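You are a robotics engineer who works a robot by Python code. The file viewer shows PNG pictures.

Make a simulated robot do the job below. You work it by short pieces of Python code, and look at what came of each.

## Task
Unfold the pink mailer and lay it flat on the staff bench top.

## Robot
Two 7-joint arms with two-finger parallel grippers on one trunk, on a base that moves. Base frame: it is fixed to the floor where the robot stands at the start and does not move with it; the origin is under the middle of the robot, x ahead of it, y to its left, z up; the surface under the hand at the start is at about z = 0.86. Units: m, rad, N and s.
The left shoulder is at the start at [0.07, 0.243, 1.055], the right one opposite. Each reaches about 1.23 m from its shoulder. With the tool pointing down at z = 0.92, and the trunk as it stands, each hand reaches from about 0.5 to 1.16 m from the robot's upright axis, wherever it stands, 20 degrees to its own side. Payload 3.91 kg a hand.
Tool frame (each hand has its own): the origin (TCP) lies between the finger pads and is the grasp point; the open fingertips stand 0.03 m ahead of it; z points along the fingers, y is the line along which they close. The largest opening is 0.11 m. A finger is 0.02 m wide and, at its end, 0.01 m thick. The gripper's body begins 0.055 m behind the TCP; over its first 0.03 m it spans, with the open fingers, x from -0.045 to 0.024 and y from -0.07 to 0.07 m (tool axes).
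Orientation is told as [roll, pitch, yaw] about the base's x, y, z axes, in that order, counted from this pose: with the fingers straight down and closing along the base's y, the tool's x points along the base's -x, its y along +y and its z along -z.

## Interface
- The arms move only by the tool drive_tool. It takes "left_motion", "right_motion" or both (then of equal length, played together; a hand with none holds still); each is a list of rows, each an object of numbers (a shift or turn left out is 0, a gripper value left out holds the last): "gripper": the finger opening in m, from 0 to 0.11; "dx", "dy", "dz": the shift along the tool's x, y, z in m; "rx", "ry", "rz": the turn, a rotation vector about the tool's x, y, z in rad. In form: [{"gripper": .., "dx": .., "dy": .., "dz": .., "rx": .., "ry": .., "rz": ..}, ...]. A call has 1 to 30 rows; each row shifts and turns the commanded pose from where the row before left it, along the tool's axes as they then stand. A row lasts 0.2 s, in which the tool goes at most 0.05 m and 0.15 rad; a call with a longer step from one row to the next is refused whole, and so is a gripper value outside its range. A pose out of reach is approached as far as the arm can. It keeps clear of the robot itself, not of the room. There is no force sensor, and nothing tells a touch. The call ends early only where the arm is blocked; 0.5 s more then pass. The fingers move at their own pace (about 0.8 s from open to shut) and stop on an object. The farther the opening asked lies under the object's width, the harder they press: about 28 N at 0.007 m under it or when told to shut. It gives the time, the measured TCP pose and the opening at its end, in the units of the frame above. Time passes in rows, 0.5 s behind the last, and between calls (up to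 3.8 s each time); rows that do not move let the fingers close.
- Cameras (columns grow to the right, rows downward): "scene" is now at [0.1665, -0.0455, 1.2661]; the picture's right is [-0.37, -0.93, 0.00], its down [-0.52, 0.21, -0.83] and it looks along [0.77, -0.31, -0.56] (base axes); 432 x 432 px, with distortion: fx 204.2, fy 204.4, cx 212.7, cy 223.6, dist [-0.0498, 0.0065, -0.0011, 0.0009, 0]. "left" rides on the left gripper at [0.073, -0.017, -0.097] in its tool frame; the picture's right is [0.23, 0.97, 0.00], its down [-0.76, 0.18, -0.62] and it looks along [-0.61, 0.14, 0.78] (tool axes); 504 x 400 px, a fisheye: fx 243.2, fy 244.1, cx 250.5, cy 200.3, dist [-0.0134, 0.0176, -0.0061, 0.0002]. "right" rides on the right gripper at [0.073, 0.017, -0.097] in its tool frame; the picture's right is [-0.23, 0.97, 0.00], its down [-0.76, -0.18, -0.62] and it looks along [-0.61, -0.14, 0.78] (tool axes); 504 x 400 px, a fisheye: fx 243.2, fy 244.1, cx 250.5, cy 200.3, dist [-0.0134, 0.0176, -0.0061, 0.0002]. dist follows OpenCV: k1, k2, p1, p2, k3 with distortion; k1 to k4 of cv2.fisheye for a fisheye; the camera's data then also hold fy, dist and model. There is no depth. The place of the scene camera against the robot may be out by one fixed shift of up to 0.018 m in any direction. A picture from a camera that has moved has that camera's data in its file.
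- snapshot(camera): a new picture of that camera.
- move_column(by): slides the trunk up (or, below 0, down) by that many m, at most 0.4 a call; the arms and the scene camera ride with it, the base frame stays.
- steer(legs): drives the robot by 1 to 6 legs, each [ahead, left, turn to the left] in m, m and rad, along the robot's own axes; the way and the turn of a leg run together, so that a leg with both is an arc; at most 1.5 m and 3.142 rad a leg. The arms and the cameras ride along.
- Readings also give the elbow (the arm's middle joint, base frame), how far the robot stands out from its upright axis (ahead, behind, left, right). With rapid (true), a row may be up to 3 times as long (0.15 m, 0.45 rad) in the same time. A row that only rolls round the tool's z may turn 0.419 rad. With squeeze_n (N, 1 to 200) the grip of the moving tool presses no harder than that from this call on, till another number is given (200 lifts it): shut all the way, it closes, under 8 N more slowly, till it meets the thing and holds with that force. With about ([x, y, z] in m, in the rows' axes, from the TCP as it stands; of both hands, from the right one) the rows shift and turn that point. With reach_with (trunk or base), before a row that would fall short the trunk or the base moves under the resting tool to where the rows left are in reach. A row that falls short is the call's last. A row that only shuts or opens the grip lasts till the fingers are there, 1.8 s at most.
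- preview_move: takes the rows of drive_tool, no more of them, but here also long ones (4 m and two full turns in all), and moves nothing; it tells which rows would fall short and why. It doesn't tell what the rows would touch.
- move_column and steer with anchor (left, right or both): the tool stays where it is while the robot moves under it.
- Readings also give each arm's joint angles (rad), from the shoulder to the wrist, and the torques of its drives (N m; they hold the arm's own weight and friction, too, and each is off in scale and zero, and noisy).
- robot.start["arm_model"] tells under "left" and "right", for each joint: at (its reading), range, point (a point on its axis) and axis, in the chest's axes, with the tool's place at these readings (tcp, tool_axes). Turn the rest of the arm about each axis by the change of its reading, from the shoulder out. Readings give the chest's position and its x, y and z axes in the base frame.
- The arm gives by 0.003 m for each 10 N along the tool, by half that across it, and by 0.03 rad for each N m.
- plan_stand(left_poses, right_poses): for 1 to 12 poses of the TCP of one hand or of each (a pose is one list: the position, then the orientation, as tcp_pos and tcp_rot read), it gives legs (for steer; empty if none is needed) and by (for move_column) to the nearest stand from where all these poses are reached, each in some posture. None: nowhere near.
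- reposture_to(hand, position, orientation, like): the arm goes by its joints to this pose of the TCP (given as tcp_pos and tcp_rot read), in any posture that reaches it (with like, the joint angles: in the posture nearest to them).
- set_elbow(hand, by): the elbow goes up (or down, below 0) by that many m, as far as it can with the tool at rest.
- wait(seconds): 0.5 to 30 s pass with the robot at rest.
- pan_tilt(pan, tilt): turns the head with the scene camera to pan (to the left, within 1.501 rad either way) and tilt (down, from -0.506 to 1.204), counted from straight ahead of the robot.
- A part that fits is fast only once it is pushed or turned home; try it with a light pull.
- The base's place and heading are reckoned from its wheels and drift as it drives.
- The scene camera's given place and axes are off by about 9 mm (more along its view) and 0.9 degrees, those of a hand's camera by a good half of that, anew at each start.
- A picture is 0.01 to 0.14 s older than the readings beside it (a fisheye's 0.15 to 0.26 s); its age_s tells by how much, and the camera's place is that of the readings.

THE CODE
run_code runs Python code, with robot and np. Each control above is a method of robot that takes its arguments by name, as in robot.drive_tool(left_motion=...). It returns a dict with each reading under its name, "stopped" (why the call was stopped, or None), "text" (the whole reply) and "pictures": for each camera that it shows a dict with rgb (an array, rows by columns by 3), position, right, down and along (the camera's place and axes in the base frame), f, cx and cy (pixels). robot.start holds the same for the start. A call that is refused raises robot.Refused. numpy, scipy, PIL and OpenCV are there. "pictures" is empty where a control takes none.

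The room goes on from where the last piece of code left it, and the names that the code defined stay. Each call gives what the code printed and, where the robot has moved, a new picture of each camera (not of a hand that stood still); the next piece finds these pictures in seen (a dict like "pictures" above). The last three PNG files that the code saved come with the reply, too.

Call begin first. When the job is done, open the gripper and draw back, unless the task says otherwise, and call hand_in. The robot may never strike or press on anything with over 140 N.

Request:
begin()

```text
The code runs in /workdir/runs/start0.
t: 0.0
left_tcp_pos: [0.8621, 0.1359, 1.1197]
left_tcp_rot: [0.002, 0.0, -0.001]
left_width: 0.1098
left_joint angles: [1.702, 0.536, -1.265, 1.44, -1.508, 1.946, -2.21]
left_joint torques: [51.18, 6.01, 13.6, 2.55, -0.8, 0.26, -0.35]
left_elbow: [0.546, 0.488, 1.1297]
right_tcp_pos: [0.515, -0.532, 1.1369]
right_tcp_rot: [-0.002, 0.0, 0.0]
right_width: 0.1099
right_joint angles: [0.237, 1.962, 0.093, 2.084, 2.068, -1.66, 0.508]
right_joint torques: [15.96, 37.71, 13.88, -8.16, 0.42, -0.72, 0.11]
right_elbow: [0.0536, -0.7408, 1.2687]
trunk travel left (down, up): [-0.5, 0.44]
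robot x, y, heading: [0.0043, 0.0003, -0.002]
stands out: [0.927, 0.27, 0.58, 0.841]
chest position: [0.0084, -0.0028, 1.0547]
chest axes: [[1.0, 0.0, -0.0079], [0.0, 1.0, 0.0026], [0.0079, -0.0026, 1.0]]
head pan, tilt: [-0.377, 0.583]
at 0 s; pictures: scene, right, left
```

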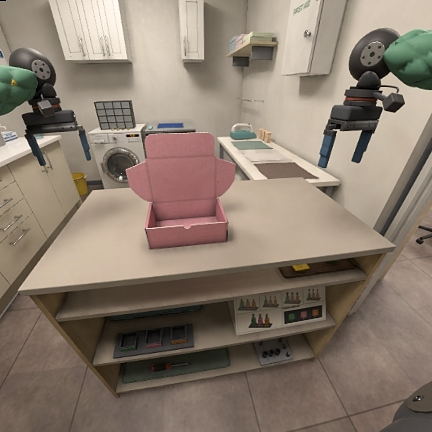

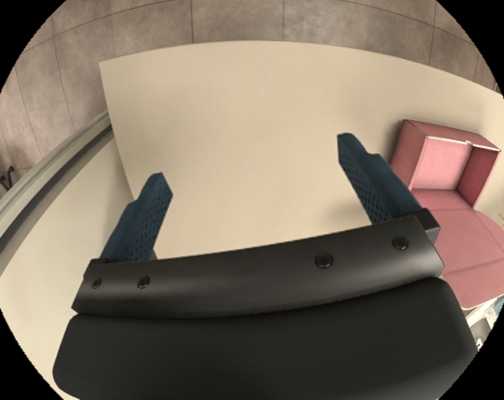

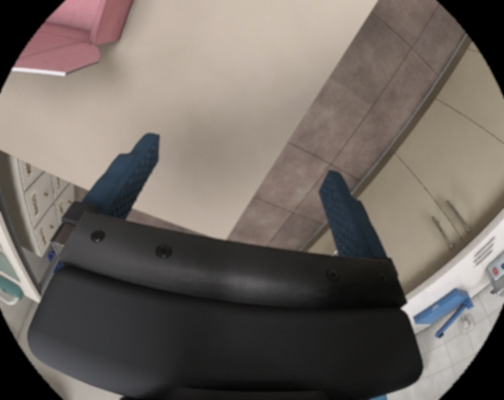

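```python
from PIL import Image
import cv2
print(robot.start.keys())
for k,p in robot.start['pictures'].items():
    print(k,{a:b for a,b in p.items() if a!='rgb'})
im=robot.start['pictures']['scene']['rgb']
Image.fromarray(im[115:265,110:260]).resize((1050,1050),Image.BICUBIC).save('a.png')
im=robot.start['pictures']['right']['rgb']
Image.fromarray(im[100:330,370:504]).resize((670,1150),Image.BICUBIC).save('b.png')
print(robot.start['arm_model'])
```

```text
dict_keys(['stopped', 'text', 't', 'left_tcp_pos', 'left_tcp_rot', 'left_width', 'left_joint angles', 'left_joint torques', 'left_elbow', 'right_tcp_pos', 'right_tcp_rot', 'right_width', 'right_joint angles', 'right_joint torques', 'right_elbow', 'trunk travel left (down, up)', 'robot x, y, heading', 'stands out', 'chest position', 'chest axes', 'head pan, tilt', 'pictures', 'arm_model'])
scene {'position': array([ 0.1665, -0.0455,  1.2661]), 'right': array([-3.687e-01, -9.296e-01,  5.000e-04]), 'down': array([-0.5184,  0.2051, -0.8302]), 'along': array([ 0.7716, -0.3063, -0.5575]), 'f': 204.2, 'cx': 212.7, 'cy': 223.6, 'fy': 204.4, 'dist': array([-0.0498,  0.0065, -0.0011,  0.0009,  0.    ]), 'model': 'radial', 'age_s': 0.091}
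right {'position': array([ 0.443 , -0.5153,  1.233 ]), 'right': array([2.281e-01, 9.736e-01, 6.000e-04]), 'down': array([ 0.7615, -0.1788,  0.6231]), 'along': array([ 0.6067, -0.1416, -0.7822]), 'f': 243.2, 'cx': 250.5, 'cy': 200.3, 'fy': 244.1, 'dist': array([-0.0134,  0.0176, -0.0061,  0.0002]), 'model': 'fisheye', 'age_s': 0.205}
left {'position': array([0.7914, 0.1187, 1.2171]), 'right': array([-0.2277,  0.9737,  0.0024]), 'down': array([0.7614, 0.1765, 0.6236]), 'along': array([ 0.6069,  0.1439, -0.7816]), 'f': 243.2, 'cx': 250.5, 'cy': 200.3, 'fy': 244.1, 'dist': array([-0.0134,  0.0176, -0.0061,  0.0002]), 'model': 'fisheye', 'age_s': 0.239}
{'left': {'at': [1.701, 0.53617, -1.26624, 1.43955, -1.50831, 1.94691, -2.20941], 'range': [[-1.15192, 2.96706], [-0.40143, 2.56563], [-2.56563, 2.56563], [0.03491, 2.51327], [-2.86234, 2.86234], [-2.00713, 2.00713], [-3.00197, 3.00197]], 'point': [[0.0616, 0.1586, 0.0008], [0.0616, 0.2452, 0.0006], [0.1998, 0.3281, 0.0196], [0.5385, 0.4912, 0.0775], [0.6554, 0.395, 0.1405], [0.8418, 0.142, 0.269], [0.8426, 0.1418, 0.214]], 'axis': [[0.0, -1.0, 0.0026], [-0.1377, 0.0026, 0.9905], [-0.8515, -0.5111, -0.1171], [0.2831, -0.2602, -0.9231], [-0.549, 0.7452, -0.3785], [0.8025, 0.5965, 0.0103], [-0.0155, 0.0036, 0.9999]], 'slides': [False, False, False, False, False, False, False], 'tcp': [0.8447, 0.1413, 0.079], 'tool_axes': [[-0.9999, -0.0005, -0.0155], [-0.0004, 1.0, -0.0036], [0.0155, -0.0036, -0.9999]]}, 'right': {'at': [0.23736, 1.9621, 0.09303, 2.08427, 2.06752, -1.65998, 0.50841], 'range': [[-1.15192, 2.96706], [-0.40143, 2.56563], [-2.56563, 2.56563], [0.03491, 2.51327], [-2.86234, 2.86234], [-2.00713, 2.00713], [-3.00197, 3.00197]], 'point': [[0.0616, -0.1531, 0.0016], [0.0616, -0.2398, 0.0018], [0.0466, -0.3896, 0.0623], [0.0466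, -0.7378, 0.2153], [0.1996, -0.6895, 0.2492], [0.4945, -0.5248, 0.2832], [0.4953, -0.525, 0.2282]], 'axis': [[0.0, -1.0, 0.0026], [-0.9701, -0.0006, -0.2428], [-0.0926, -0.9235, 0.3724], [-0.3135, 0.382, 0.8694], [0.8687, 0.4852, 0.1], [0.4867, -0.8735, 0.0112], [0.0151, -0.0044, -0.9999]], 'slides': [False, False, False, False, False, False, False], 'tcp': [0.4974, -0.5256, 0.0932], 'tool_axes': [[-0.9999, 0.0, -0.0151], [0.0001, 1.0, -0.0044], [0.0151, -0.0044, -0.9999]]}}
at 0 s; pictures: a.png, b.png
```

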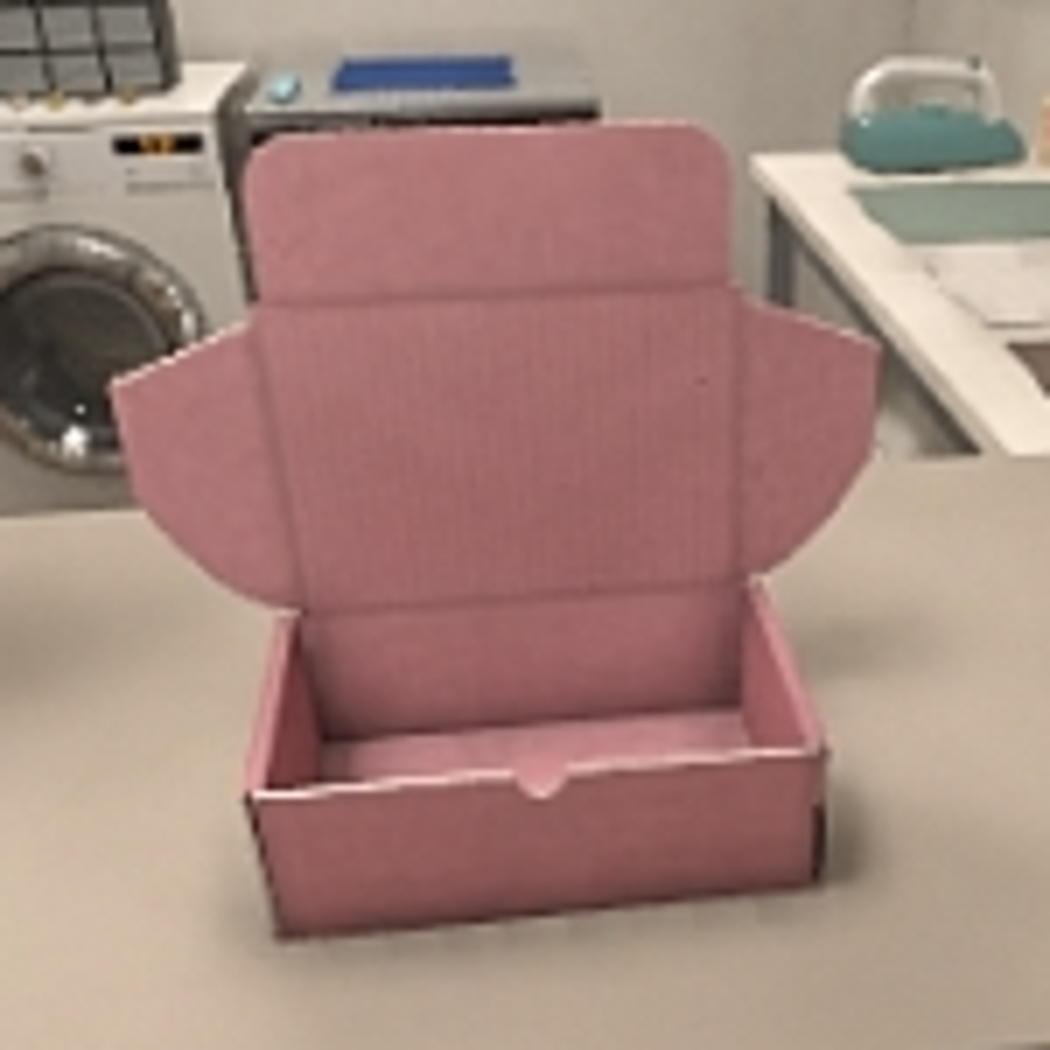

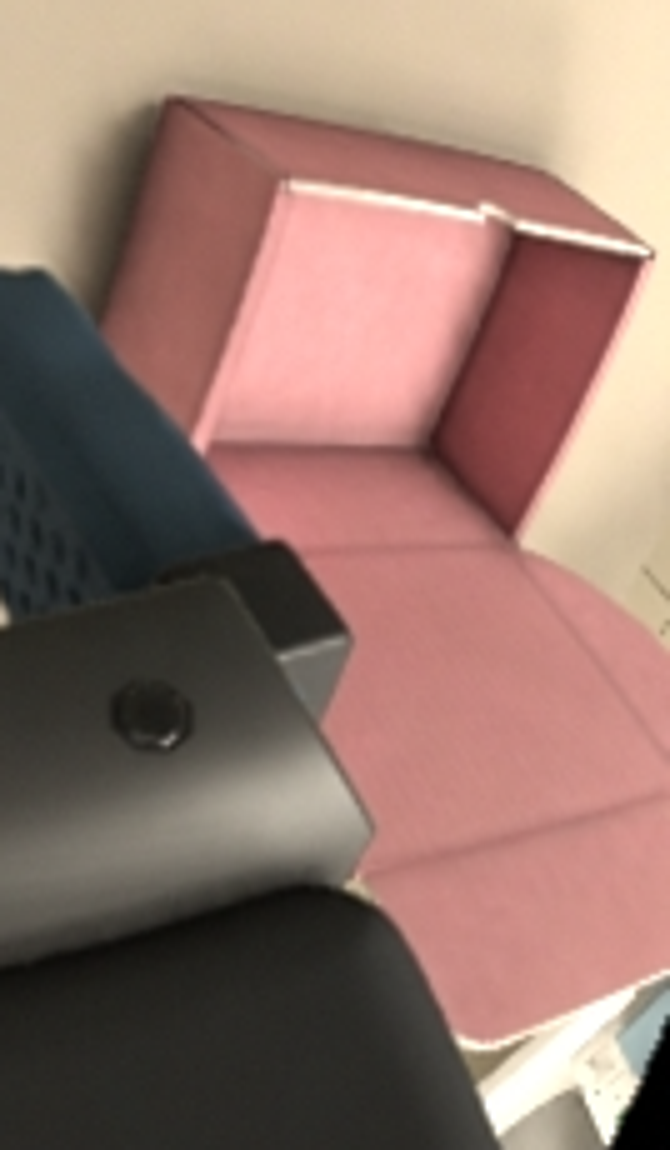

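```python
from scipy.spatial.transform import Rotation as Rot
np.set_printoptions(precision=4,suppress=True)
def Kmat(p): return np.array([[p['f'],0,p['cx']],[0,p.get('fy',p['f']),p['cy']],[0,0,1.]])
def Rcam(p): return np.stack([p['right'],p['down'],p['along']],1)
def ray(p,u,v):
    pt=np.array([[[u,v]]],float)
    if p['model']=='fisheye':
        x=(u-p['cx'])/p['f']; y=(v-p['cy'])/p['fy']; td=np.hypot(x,y); th=td; k=p['dist']
        for _ in range(20):
            th=td/(1+k[0]*th**2+k[1]*th**4+k[2]*th**6+k[3]*th**8)
        d=np.array([x/td*np.sin(th),y/td*np.sin(th),np.cos(th)])
    else:
        n=cv2.undistortPoints(pt,Kmat(p),np.array(p['dist']))[0,0]
        d=np.array([n[0],n[1],1.])
    d=Rcam(p)@d
    return np.array(p['position']),d/np.linalg.norm(d)
def onz(p,u,v,z):
    o,d=ray(p,u,v); return o+d*(z-o[2])/d[2]
def proj(p,P):
    P=np.atleast_2d(np.array(P,float)); c=(P-p['position'])@Rcam(p)
    if p['model']=='fisheye':
        r=np.hypot(c[:,0],c[:,1]); th=np.arctan2(r,c[:,2]); k=p['dist']
        td=th*(1+k[0]*th**2+k[1]*th**4+k[2]*th**6+k[3]*th**8)
        return np.stack([p['cx']+p['f']*td*c[:,0]/np.maximum(r,1e-9),p['cy']+p['fy']*td*c[:,1]/np.maximum(r,1e-9)],1)
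    return cv2.projectPoints(c,np.zeros(3),np.zeros(3),Kmat(p),np.array(p['dist']))[0][:,0]
def tri(obs):
    A=np.zeros((3,3));b=np.zeros(3);rs=[]
    for p,u,v in obs:
        o,d=ray(p,u,v);M=np.eye(3)-np.outer(d,d);A+=M;b+=M@o;rs.append((o,M))
    X=np.linalg.solve(A,b)
    return X,[round(float(np.linalg.norm(M@(X-o))),4) for o,M in rs]
S=robot.start['pictures']['scene'];Rr=robot.start['pictures']['right'];L=robot.start['pictures']['left']
def s(u,v): return (110+(u+.5)/7-.5,115+(v+.5)/7-.5)
def r(u,v): return (370+(u+.5)/5-.5,100+(v+.5)/5-.5)
for n,a,b in [('FR bottom',(822,880),(168,98)),('FR top',(826,750),(283,184)),('FL top',(250,795),(652,252)),('FL bottom',(277,938),(545,170)),('BL top',(290,612),(518,543)),('BL in bottom',(322,742),(432,450)),('lid TR',(700,125),(480,1045))]:
    print(n,tri([(S,*s(*a)),(Rr,*r(*b))]))
for n,uv in [('bench FL',(18,291)),('bench FR',(395,248)),('BL',(92,190)),('BR',(303,178))]:
    print(n,onz(S,*uv,0.86))
print(onz(Rr,99,62,.86), onz(L,227,246,.86))
```

```text
FR bottom (array([ 0.6141, -0.2732,  0.865 ]), [0.0027, 0.0027])
FR top (array([ 0.6142, -0.2712,  0.9358]), [0.0017, 0.0017])
FL top (array([ 0.6648, -0.0422,  0.9373]), [0.0029, 0.0029])
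FL bottom (array([ 0.6655, -0.0402,  0.8624]), [0.0031, 0.0031])
BL top (array([ 0.8101, -0.0772,  0.9418]), [0.0021, 0.0021])
BL in bottom (array([ 0.8099, -0.0807,  0.8679]), [0.0006, 0.0006])
lid TR (array([ 0.7686, -0.2745,  1.1546]), [0.0018, 0.0018])
bench FL [0.6273 0.2899 0.86  ]
bench FR [ 0.391  -0.7472  0.86  ]
BL [1.2138 0.1677 0.86  ]
BR [ 0.9601 -0.8876  0.86  ]
[ 0.3955 -0.7582  0.86  ] [1.2081 0.1628 0.86  ]
at 0 s; pictures: none, as the robot has not moved
```

```python
R0=np.diag([-1.,1,-1])
def rpy2R(r): return Rot.from_euler('xyz',r).as_matrix()@R0
def R2rpy(R): return Rot.from_matrix(R@R0.T).as_euler('xyz')
st=dict(robot.start)
def upd(r):
    global st
    st.update({k:v for k,v in r.items() if k!='pictures'})
    if r.get('stopped'): print('STOPPED:',r['stopped'])
    return r
def pose(h): return np.array(st[h+'_tcp_pos'],float),rpy2R(st[h+'_tcp_rot'])
def rows_between(p0,Ra,p1,Rb,n):
    rv=Rot.from_matrix(Ra.T@Rb).as_rotvec(); out=[];R=Ra
    for i in range(n):
        d=R.T@((p1-p0)/n)
        out.append(dict(dx=d[0],dy=d[1],dz=d[2],rx=rv[0]/n,ry=rv[1]/n,rz=rv[2]/n))
        R=R@Rot.from_rotvec(rv/n).as_matrix()
    return [{k:float(v) for k,v in o.items()} for o in out]
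def nrows(p0,Ra,p1,Rb,v,w):
    return max(1,int(np.ceil(max(np.linalg.norm(p1-p0)/v,Rot.from_matrix(Ra.T@Rb).magnitude()/w)-1e-6)))
def mkrows(h,wps,v=0.04,w=0.13,start=None):
    p,R=pose(h) if start is None else start;rows=[]
    for wp in wps:
        p1=np.array(wp[0],float) if wp[0] is not None else p; R1=wp[1] if wp[1] is not None else R
        rr=rows_between(p,R,p1,R1,nrows(p,R,p1,R1,v,w))
        if len(wp)>2 and wp[2] is not None: rr[0]['gripper']=float(wp[2])
        rows+=rr;p,R=p1,R1
    return rows
def go(h,wps,v=0.04,w=0.13,**kw):
    rows=mkrows(h,wps,v,w)
    for i in range(0,len(rows),30):
        r=upd(robot.drive_tool(**{h+'_motion':rows[i:i+30]},**kw))
        if r.get('stopped'): break
    return r
def prev(h,wps):
    rows=mkrows(h,wps,1,1)
    print(robot.preview_move(**{h+'_motion':rows})['text'])
# box frame
yaw=np.radians(-12.5); O=np.array([0.713,-0.173,0.86])
def Rz(a): return Rot.from_euler('z',a).as_matrix()
def Rx(a): return Rot.from_euler('x',a).as_matrix()
def Ry(a): return Rot.from_euler('y',a).as_matrix()
def W(x,y,z): return O+Rz(yaw)@np.array([x,y,z])
def B(P): return Rz(yaw).T@(np.array(P)-O)
def WR(R): return Rz(yaw)@R
D=np.radians
def show(h):
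    p,R=pose(h); Rb=Rz(yaw).T@R
    print(h,'B',B(p),'z',Rb[:,2].round(2),'y',Rb[:,1].round(2),'w',st[h+'_width'],'q',st[h+'_joint angles'],'tq',st[h+'_joint torques'],'elb',B(st[h+'_elbow']).round(2))
def crop(p,box,k,name):
    x0,y0,x1,y1=box
    Image.fromarray(p['rgb'][y0:y1,x0:x1]).resize((int((x1-x0)*k),int((y1-y0)*k)),Image.BICUBIC).save(name)
show('left');show('right')
r_=go('right',[(W(-0.08,-0.06,0.22),WR(Rx(D(15))@R0))])
print(r_['text']);show('right')
```

```text
left B [0.0787 0.3338 0.2597] z [-0.  0. -1.] y [-0.22  0.98  0.  ] w 0.1098 q [1.702, 0.536, -1.265, 1.44, -1.508, 1.946, -2.21] tq [51.18, 6.01, 13.6, 2.55, -0.8, 0.26, -0.35] elb [-0.31  0.61  0.27]
right B [-0.1156 -0.3933  0.2769] z [ 0. -0. -1.] y [-0.22  0.98 -0.  ] w 0.1099 q [0.237, 1.962, 0.093, 2.084, 2.068, -1.66, 0.508] tq [15.96, 37.71, 13.88, -8.16, 0.42, -0.72, 0.11] elb [-0.52 -0.7   0.41]
t: 3.0
left_tcp_pos: [0.862, 0.1361, 1.1195]
left_tcp_rot: [0.003, 0.001, -0.001]
left_width: 0.1098
left_joint angles: [1.703, 0.534, -1.265, 1.443, -1.508, 1.95, -2.204]
left_joint torques: [51.19, 6.87, 13.65, 2.63, -0.86, 0.19, -0.26]
left_elbow: [0.5491, 0.4869, 1.1272]
right_tcp_pos: [0.6213, -0.213, 1.0825]
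right_tcp_rot: [0.266, 0.0, -0.221]
right_width: 0.1099
right_joint angles: [-0.463, 2.334, 0.672, 2.124, 2.314, -1.049, 1.056]
right_joint torques: [31.1, 20.9, 12.33, -10.11, 0.45, -0.41, 0.16]
right_elbow: [0.2692, -0.6155, 1.3915]
right joints allow a turn about the tool's z of: [2.094, -4.189]
trunk travel left (down, up): [-0.5, 0.44]
robot x, y, heading: [0.0043, 0.0003, -0.002]
stands out: [0.927, 0.27, 0.582, 0.717]
chest position: [0.0094, -0.0011, 1.0542]
chest axes: [[1.0, 0.0001, -0.0093], [-0.0001, 1.0, 0.001], [0.0093, -0.001, 1.0]]
head pan, tilt: [-0.377, 0.583]
right B [-0.0809 -0.0589  0.2225] z [ 0.    0.26 -0.96] y [0.   0.96 0.26] w 0.1099 q [-0.463, 2.334, 0.672, 2.124, 2.314, -1.049, 1.056] tq [31.1, 20.9, 12.33, -10.11, 0.45, -0.41, 0.16] elb [-0.34 -0.53  0.53]
at 3 s; pictures: scene, right
```

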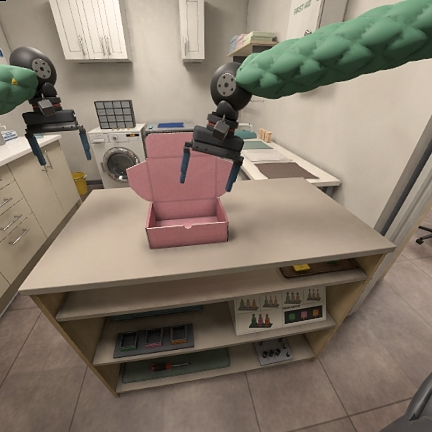

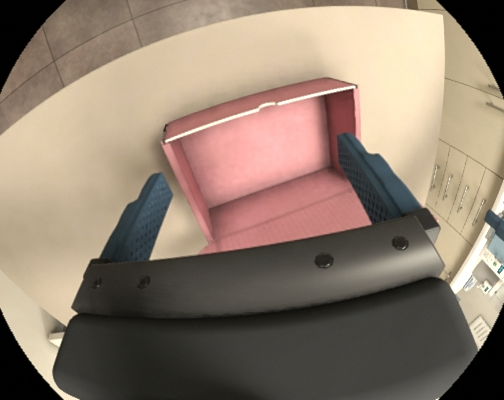

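```python
crop(seen['right'],(150,65,380,265),4.5,'a.png')
P1=seen['right']
r_=go('right',[(W(-0.035,0.04,0.125),WR(Rz(D(65))@R0))])
show('right')
P2=robot.snapshot(camera='right')['pictures']['right']
crop(P2,(60,20,460,280),3,'b.png')
```

```text
right B [-0.0337  0.0401  0.123 ] z [-0.   -0.01 -1.  ] y [-0.91  0.42  0.  ] w 0.1099 q [-0.846, 2.527, 0.923, 1.988, 2.046, -1.21, 0.176] tq [43.41, 9.4, 13.25, -7.57, 0.38, -0.57, 0.12] elb [-0.2  -0.41  0.48]
at 6 s; pictures: scene, right, a.png, b.png
```

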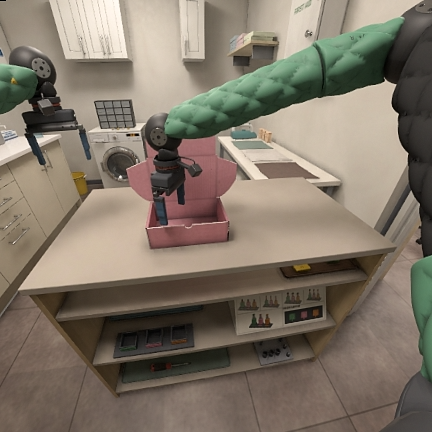

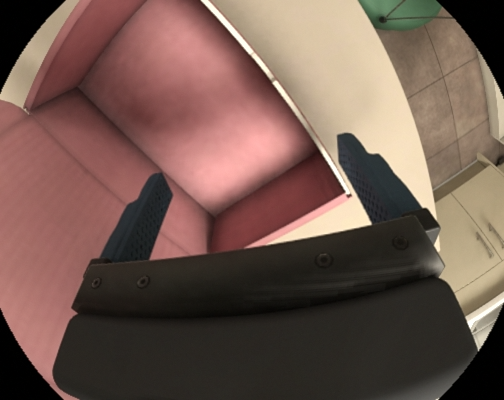

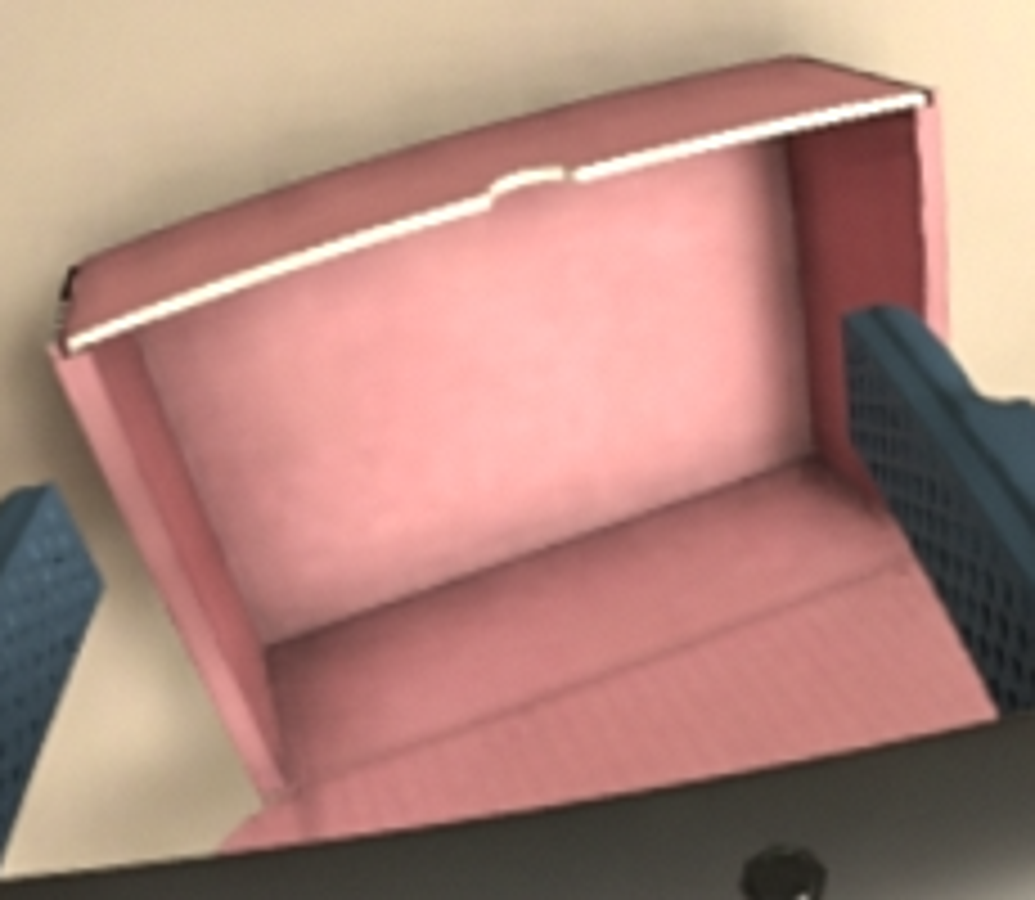

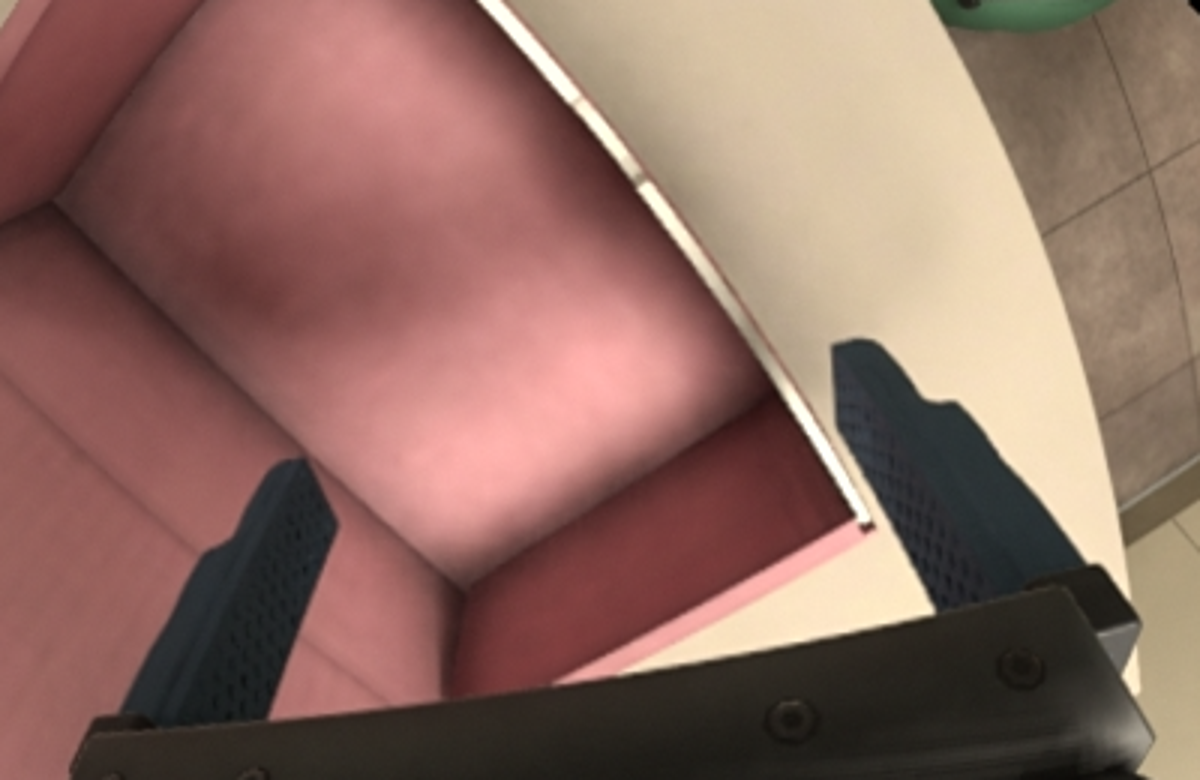

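```python
def enh(p,box,k,name,g=0.6):
    x0,y0,x1,y1=box
    a=p['rgb'][y0:y1,x0:x1].astype(float)/255
    a=a**g; lo,hi=np.percentile(a,0.5),np.percentile(a,99.5); a=np.clip((a-lo)/(hi-lo),0,1)
    Image.fromarray((a*255).astype(np.uint8)).resize((int((x1-x0)*k),int((y1-y0)*k)),Image.BICUBIC).save(name)
enh(P2,(190,130,370,260),6,'a.png')
r_=go('right',[(W(-0.02,0.06,0.125),WR(Rz(D(90))@R0),0.0),(W(-0.01,0.075,0.065),WR(Rz(D(90))@Ry(D(-20))@R0))])
show('right')
P3=robot.snapshot(camera='right')['pictures']['right']
enh(P3,(60,0,460,280),3,'b.png')
```

```text
right B [-0.0118  0.0746  0.0635] z [-0.    0.34 -0.94] y [-1. -0.  0.] w 0.0001 q [-1.054, 2.417, 1.035, 1.991, 1.95, -0.923, -0.283] tq [45.05, 9.39, 15.68, -5.09, 0.45, -0.26, 0.12] elb [-0.17 -0.45  0.39]
at 9 s; pictures: scene, right, a.png, b.png
```

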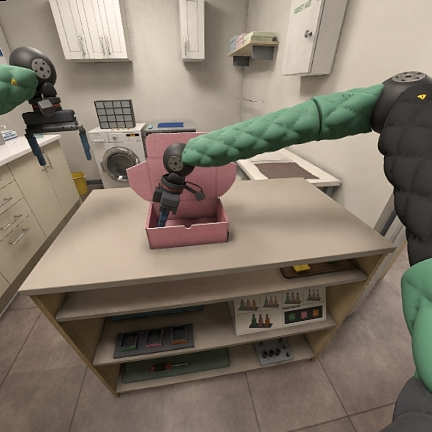

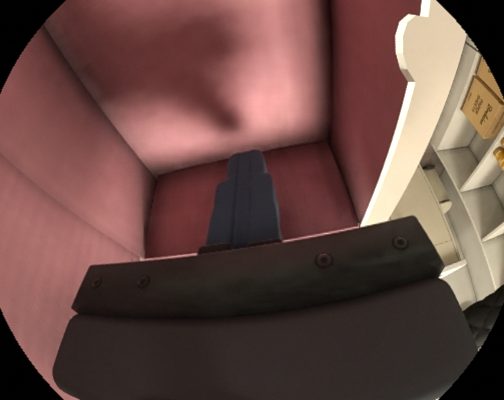

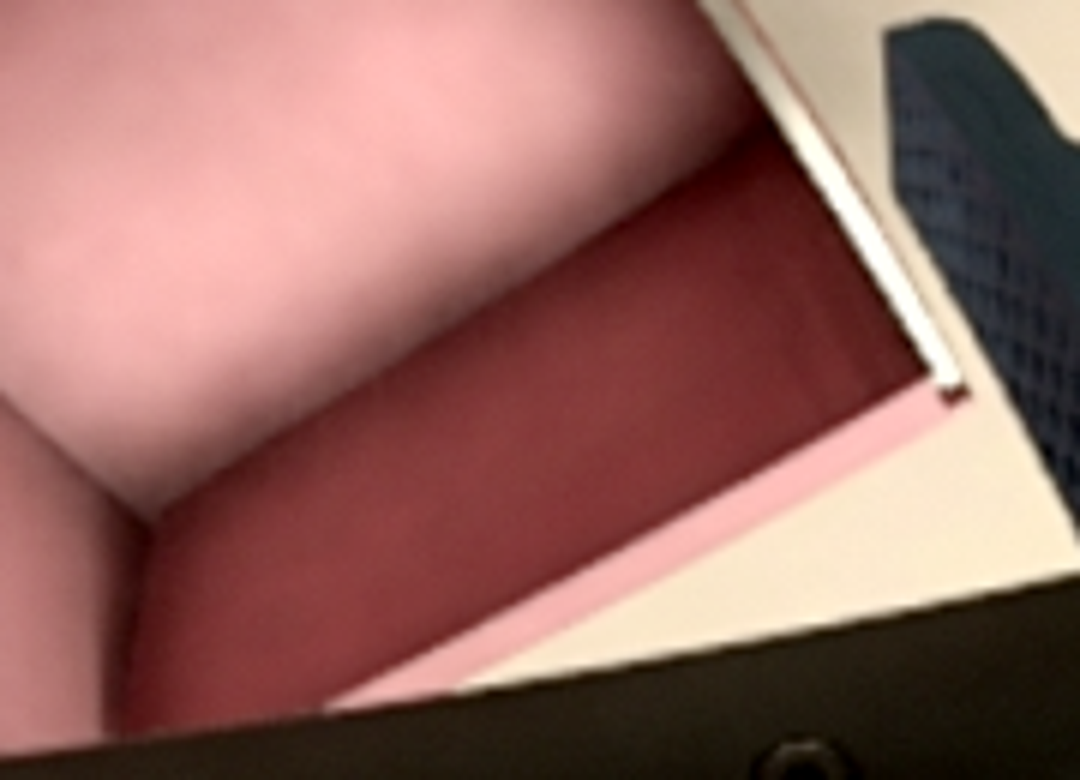

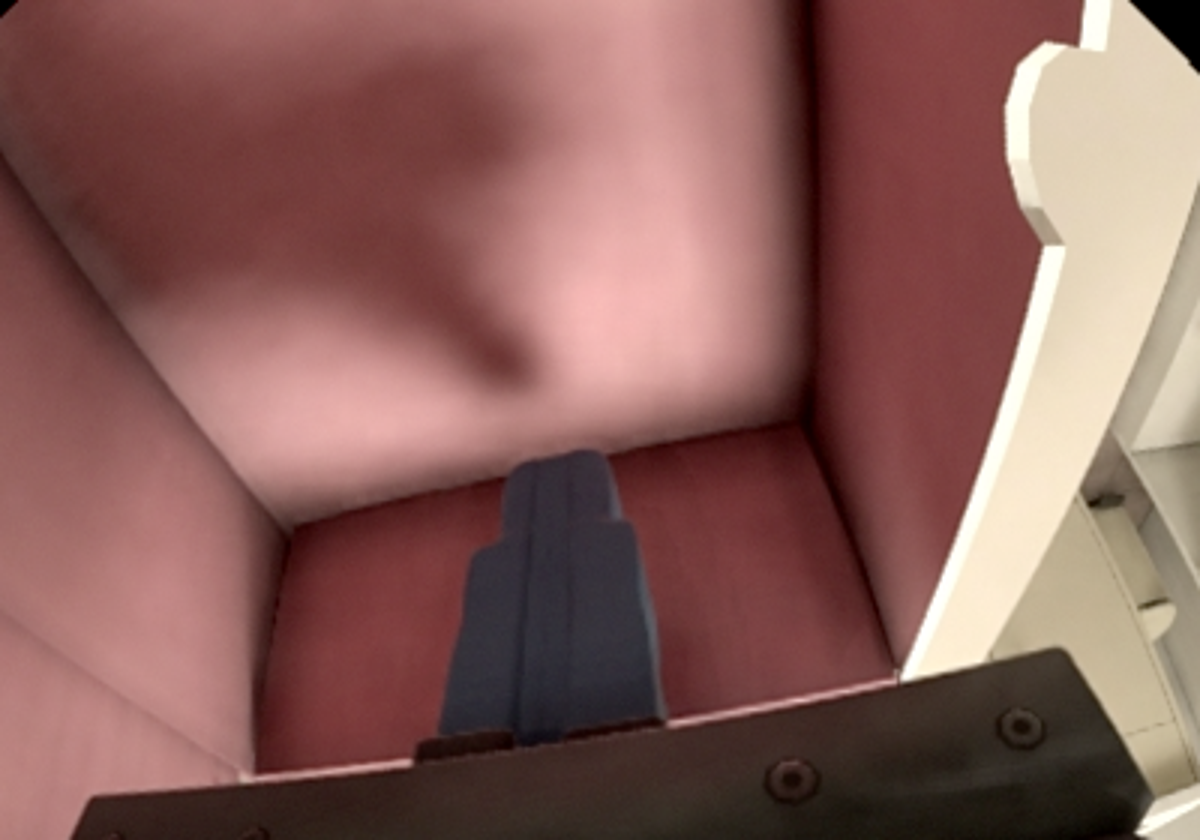

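```python
r_=go('right',[(W(-0.03,0.06,0.135),WR(Rz(D(90))@R0)),(W(-0.13,0.0,0.135),WR(Rz(D(10))@R0),0.11),(W(-0.115,-0.118,0.07),WR(Rz(D(0))@Ry(D(-35))@R0))])
show('right')
P4=robot.snapshot(camera='right')['pictures']['right']
enh(P4,(130,40,400,260),4,'b.png')
```

```text
right B [-0.1157 -0.1191  0.0704] z [ 0.58 -0.   -0.82] y [0.01 1.   0.  ] w 0.1101 q [-0.627, 2.239, 0.609, 2.524, 1.1, -1.141, 1.836] tq [28.61, 20.4, 10.53, -5.0, -0.07, -0.74, 0.15] elb [-0.3  -0.56  0.46]
at 14 s; pictures: scene, right, b.png
```

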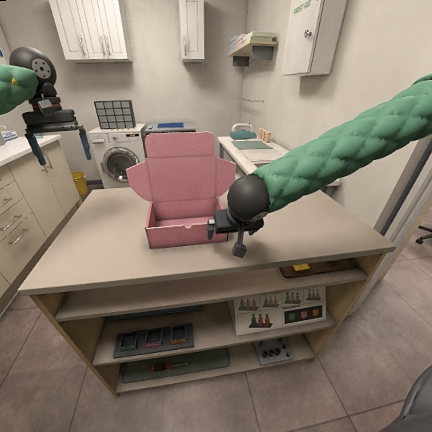

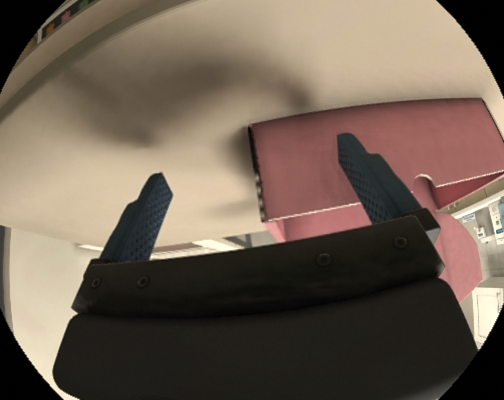

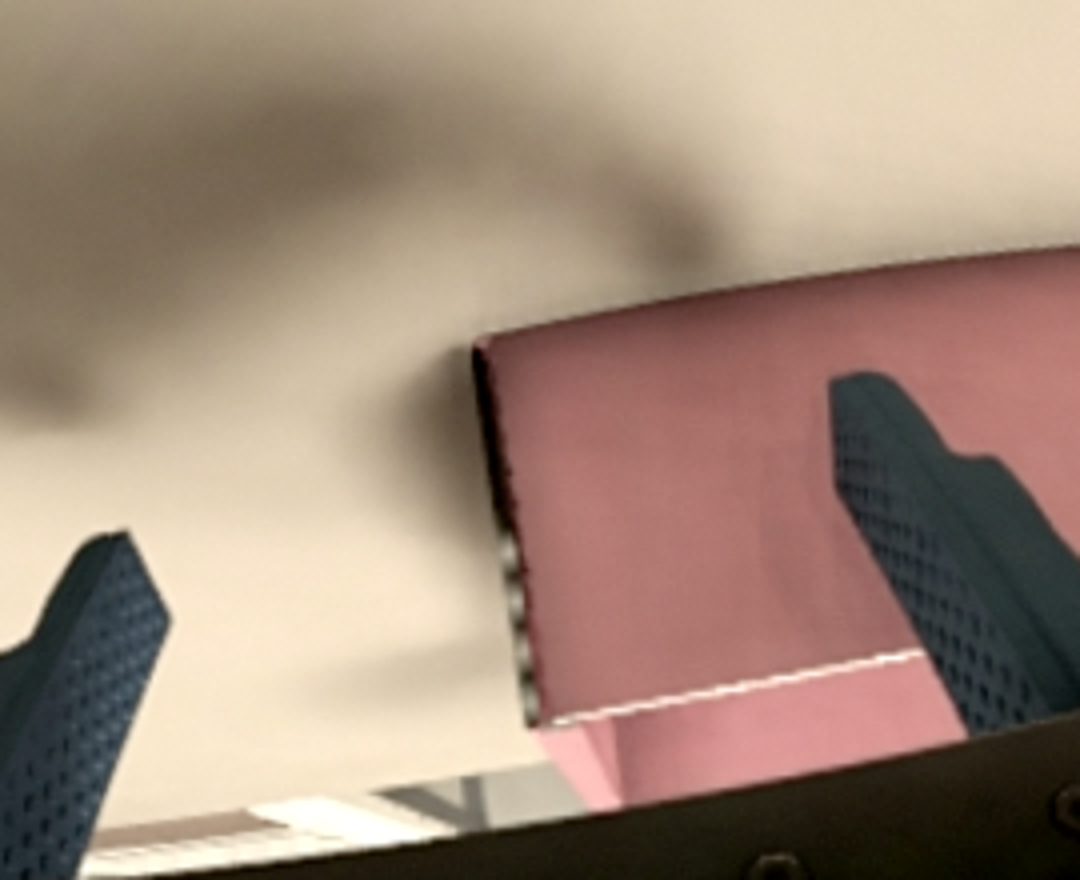

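```python
go('right',[(W(-0.16,-0.15,0.2),WR(R0))])
go('left',[(W(-0.08,0.36,0.26),None)])
r_=upd(robot.steer(legs=[[0,0,float(yaw)]]))
print(r_['text'])
r_=upd(robot.pan_tilt(pan=0.0,tilt=0.55))
show('left');show('right')
```

```text
t: 18.6
left_tcp_pos: [0.7361, 0.0334, 1.1226]
left_tcp_rot: [0.004, 0.002, -0.226]
left_width: 0.1098
left_joint angles: [1.904, 0.81, -1.492, 1.854, -1.26, 1.806, -2.051]
left_joint torques: [40.61, 2.58, 13.79, -2.32, -0.89, 0.32, -0.3]
left_elbow: [0.5696, 0.4935, 1.1921]
right_tcp_pos: [0.4473, -0.3952, 1.0614]
right_tcp_rot: [0.002, 0.0, -0.441]
right_width: 0.1101
right_joint angles: [-0.422, 2.143, 0.719, 2.309, 2.096, -1.377, 1.222]
right_joint torques: [26.12, 25.3, 12.36, -8.83, 0.35, -0.64, 0.13]
right_elbow: [0.0677, -0.7181, 1.3313]
trunk travel left (down, up): [-0.501, 0.439]
robot x, y, heading: [0.0008, 0.0029, -0.23]
stands out: [0.771, 0.27, 0.691, 0.78]
chest position: [0.0081, -0.0024, 1.0556]
chest axes: [[0.9748, -0.223, -0.0078], [0.223, 0.9748, 0.0012], [0.0074, -0.0029, 1.0]]
head pan, tilt: [-0.377, 0.583]
left B [-0.0219  0.2073  0.2627] z [-0.  0. -1.] y [0.01 1.   0.  ] w 0.1098 q [1.904, 0.81, -1.492, 1.854, -1.26, 1.806, -2.051] tq [40.3, 3.3, 13.97, -2.35, -0.89, 0.19, -0.28] elb [-0.28  0.62  0.33]
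right B [-0.2101 -0.2719  0.2005] z [ 0.  0. -1.] y [0.22 0.98 0.  ] w 0.1101 q [-0.422, 2.143, 0.719, 2.309, 2.096, -1.377, 1.222] tq [26.14, 25.28, 12.25, -9.0, 0.34, -0.66, 0.09] elb [-0.51 -0.67  0.47]
at 20 s; pictures: scene, right, left
```

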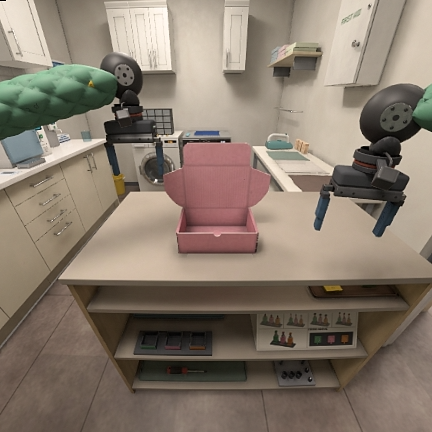

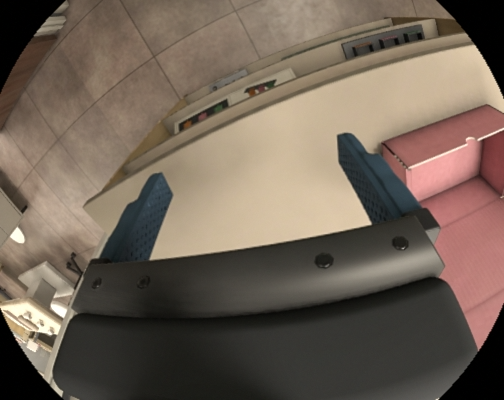

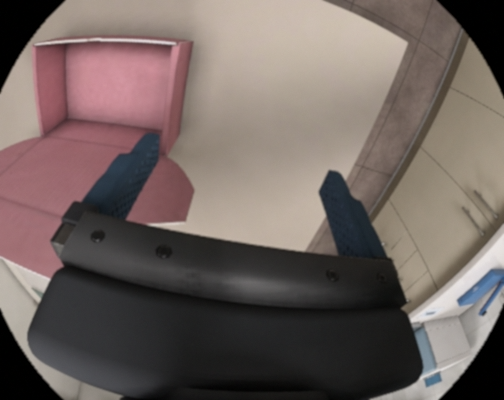

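```python
cmd={h:pose(h) for h in ('left','right')}
def go2(L=None,R=None,v=0.04,w=0.13,quiet=False,**kw):
    rows={}
    for h,wps in (('left',L),('right',R)):
        if wps: rows[h]=mkrows(h,wps,v,w,start=cmd[h])
    n=max(len(x) for x in rows.values())
    for h in rows: rows[h]+= [dict(dx=0.0) for _ in range(n-len(rows[h]))]
    return play(rows,quiet,**kw)
def play(rows,quiet=False,**kw):
    n=max(len(x) for x in rows.values())
    for i in range(0,n,30):
        r=upd(robot.drive_tool(**{h+'_motion':rows[h][i:i+30] for h in rows},**kw))
        if r.get('stopped'):
            print(r['text'])
            for h in rows: cmd[h]=pose(h)
            break
        for h in rows:
            p,R=cmd[h]
            for o in rows[h][i:i+30]:
                p=p+R@np.array([o.get('dx',0),o.get('dy',0),o.get('dz',0)]);R=R@Rot.from_rotvec([o.get('rx',0),o.get('ry',0),o.get('rz',0)]).as_matrix()
            cmd[h]=(p,R)
    if not quiet:
        for h in rows: err(h)
    return r
def err(h):
    p,R=pose(h)
    print(h,'B',B(p),'err mm',((B(p)-B(cmd[h][0]))*1000).round(1),'rot',np.degrees(Rz(yaw).T@Rot.from_matrix(R@cmd[h][1].T).as_rotvec()).round(1),'w',st[h+'_width'],'tq',st[h+'_joint torques'])
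def snap(c): return robot.snapshot(camera=c)['pictures'][c]
go2(L=[(W(-0.08,0.3,0.26),WR(R0))])
V=[]
for p,R in [((-0.03,-0.03,0.2),Rz(D(12))@R0),((-0.02,-0.10,0.17),Rz(D(80))@R0),((-0.03,0.08,0.17),Rz(D(-50))@R0),((-0.10,-0.02,0.13),Rz(D(12))@Ry(D(-25))@R0)]:
    go2(R=[(W(*p),WR(R))]); robot.wait(seconds=0.5); V.append(snap('right'))
def grid(ps,name,k=2,box=(0,0,504,280)):
    x0,y0,x1,y1=box
    ims=[np.array(Image.fromarray(p['rgb'][y0:y1,x0:x1]).resize((int((x1-x0)*k),int((y1-y0)*k)),Image.BICUBIC)) for p in ps]
    if len(ims)%2: ims.append(ims[0]*0)
    Image.fromarray(np.vstack([np.hstack(ims[i:i+2]) for i in range(0,len(ims),2)])).save(name)
grid(V,'a.png')
```

```text
left B [-0.0798  0.2993  0.26  ] err mm [ 0.2 -0.7 -0. ] rot [ 0.  -0.1  0.2] w 0.1098 tq [33.84, 0.21, 13.06, -2.62, -0.91, 0.14, -0.38]
right B [-0.0348 -0.037   0.2016] err mm [-4.8 -7.   1.6] rot [ 0.3 -0.1 -0.8] w 0.1101 tq [47.64, 5.7, 16.32, -6.37, 0.43, -0.66, 0.16]
right B [-0.0259 -0.1057  0.1717] err mm [-5.9 -5.7  1.7] rot [ 0.1  0.1 -0.4] w 0.1101 tq [44.61, 8.87, 15.16, -7.08, 0.45, -0.74, 0.12]
right B [-0.0306 -0.0359  0.1721] err mm [  -0.6 -115.9    2.1] rot [ 0.  -0.2 77.2] w 0.1101 tq [47.24, 5.33, 15.99, -6.28, 0.45, -0.59, 0.12]
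right B [ 0.053  -0.1254  0.1313] err mm [ 153.  -105.4    1.3] rot [ 0.3 -0.3 77.4] w 0.1101 tq [46.64, 10.85, 15.88, -5.59, 0.58, -0.25, 0.1]
at 33 s; pictures: scene, right, left
```

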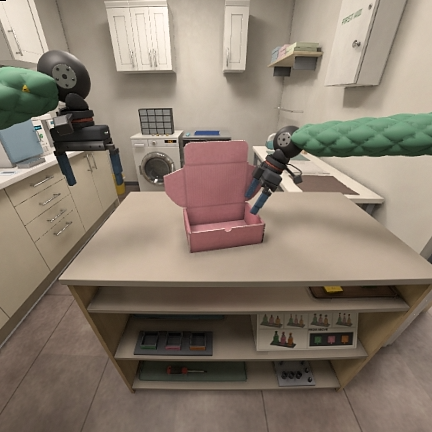

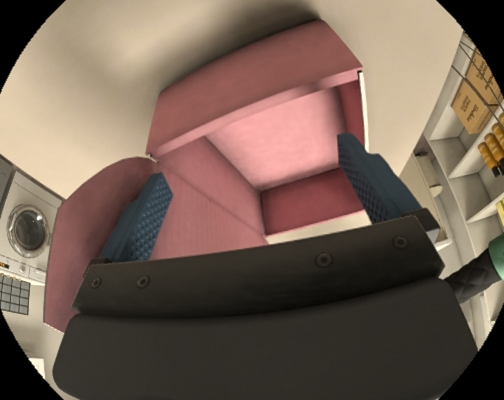

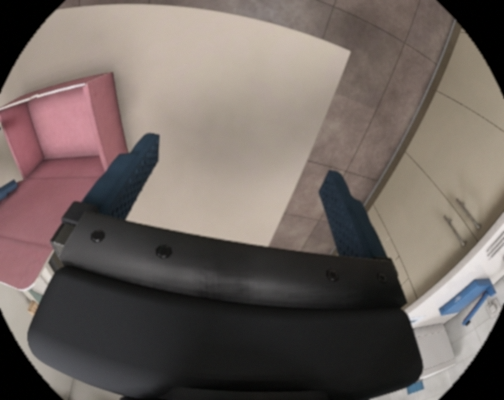

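```python
print(st['text']);show('right')
cmd={h:pose(h) for h in ('left','right')}
def grid(ps,name,k=2,box=(0,0,504,280)):
    x0,y0,x1,y1=box
    ims=[np.array(Image.fromarray(p['rgb'][y0:y1,x0:x1]).resize((int((x1-x0)*k),int((y1-y0)*k)),Image.BICUBIC)) for p in ps]
    if len(ims)%2: ims.append(ims[0]*0)
    Image.fromarray(np.vstack([np.hstack(ims[i:i+2]) for i in range(0,len(ims),2)])).save(name)
grid(V,'a.png',k=1.5)
crop(seen['scene'],(140,120,320,270),6,'b.png')
pr=robot.preview_move(right_motion=mkrows('right',[(W(-0.03,-0.14,0.17),None),(W(-0.03,-0.03,0.2),WR(Rz(D(12))@R0)),(W(-0.03,0.08,0.17),WR(Rz(D(-50))@R0))]))
print(pr)
```

```text
t: 32.9
left_tcp_pos: [0.6998, 0.1385, 1.1196]
left_tcp_rot: [0.0, -0.002, -0.215]
left_width: 0.1098
left_joint angles: [1.911, 1.014, -1.464, 1.997, -1.244, 1.843, -2.094]
left_joint torques: [34.48, 0.83, 13.25, -3.03, -0.89, 0.25, -0.31]
left_elbow: [0.5094, 0.583, 1.1684]
right_tcp_pos: [0.7376, -0.3069, 0.9913]
right_tcp_rot: [0.0, -0.443, 1.342]
right_width: 0.1101
right_joint angles: [-1.061, 2.395, 1.089, 1.775, 2.213, -1.045, -0.768]
right_joint torques: [46.64, 10.85, 15.88, -5.59, 0.58, -0.25, 0.1]
right_elbow: [0.3017, -0.6715, 1.2494]
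right joints allow a turn about the tool's z of: [4.014, -2.269]
trunk travel left (down, up): [-0.501, 0.439]
robot x, y, heading: [0.0008, 0.003, -0.228]
stands out: [0.857, 0.27, 0.768, 0.681]
chest position: [0.0093, -0.0005, 1.0572]
chest axes: [[0.975, -0.222, -0.0092], [0.222, 0.975, -0.0009], [0.0091, -0.0011, 1.0]]
head pan, tilt: [-0.002, 0.552]
right B [ 0.053  -0.1254  0.1313] z [ 0.    0.43 -0.9 ] y [-1.    0.01  0.  ] w 0.1101 q [-1.061, 2.395, 1.089, 1.775, 2.213, -1.045, -0.768] tq [46.64, 10.85, 15.88, -5.59, 0.58, -0.25, 0.1] elb [-0.29 -0.58  0.39]
{'stopped': None, 'text': 'right hand would fall short: row 14, 15, 16, 17, 18, 19, 20, 21, 22, 23 (row 14: joint 1, 2 at its end (1 is at the shoulder); short by 0.004 m and 0.035 rad; another posture of the arm reaches the last pose; with reach_with the robot looks for a place from which the rows are in reach)', 'right hand would fall short': 'row 14, 15, 16, 17, 18, 19, 20, 21, 22, 23 (row 14: joint 1, 2 at its end (1 is at the shoulder); short by 0.004 m and 0.035 rad; another posture of the arm reaches the last pose; with reach_with the robot looks for a place from which the rows are in reach)', 'pictures': {}}
at 33 s; pictures: scene, a.png, b.png
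```

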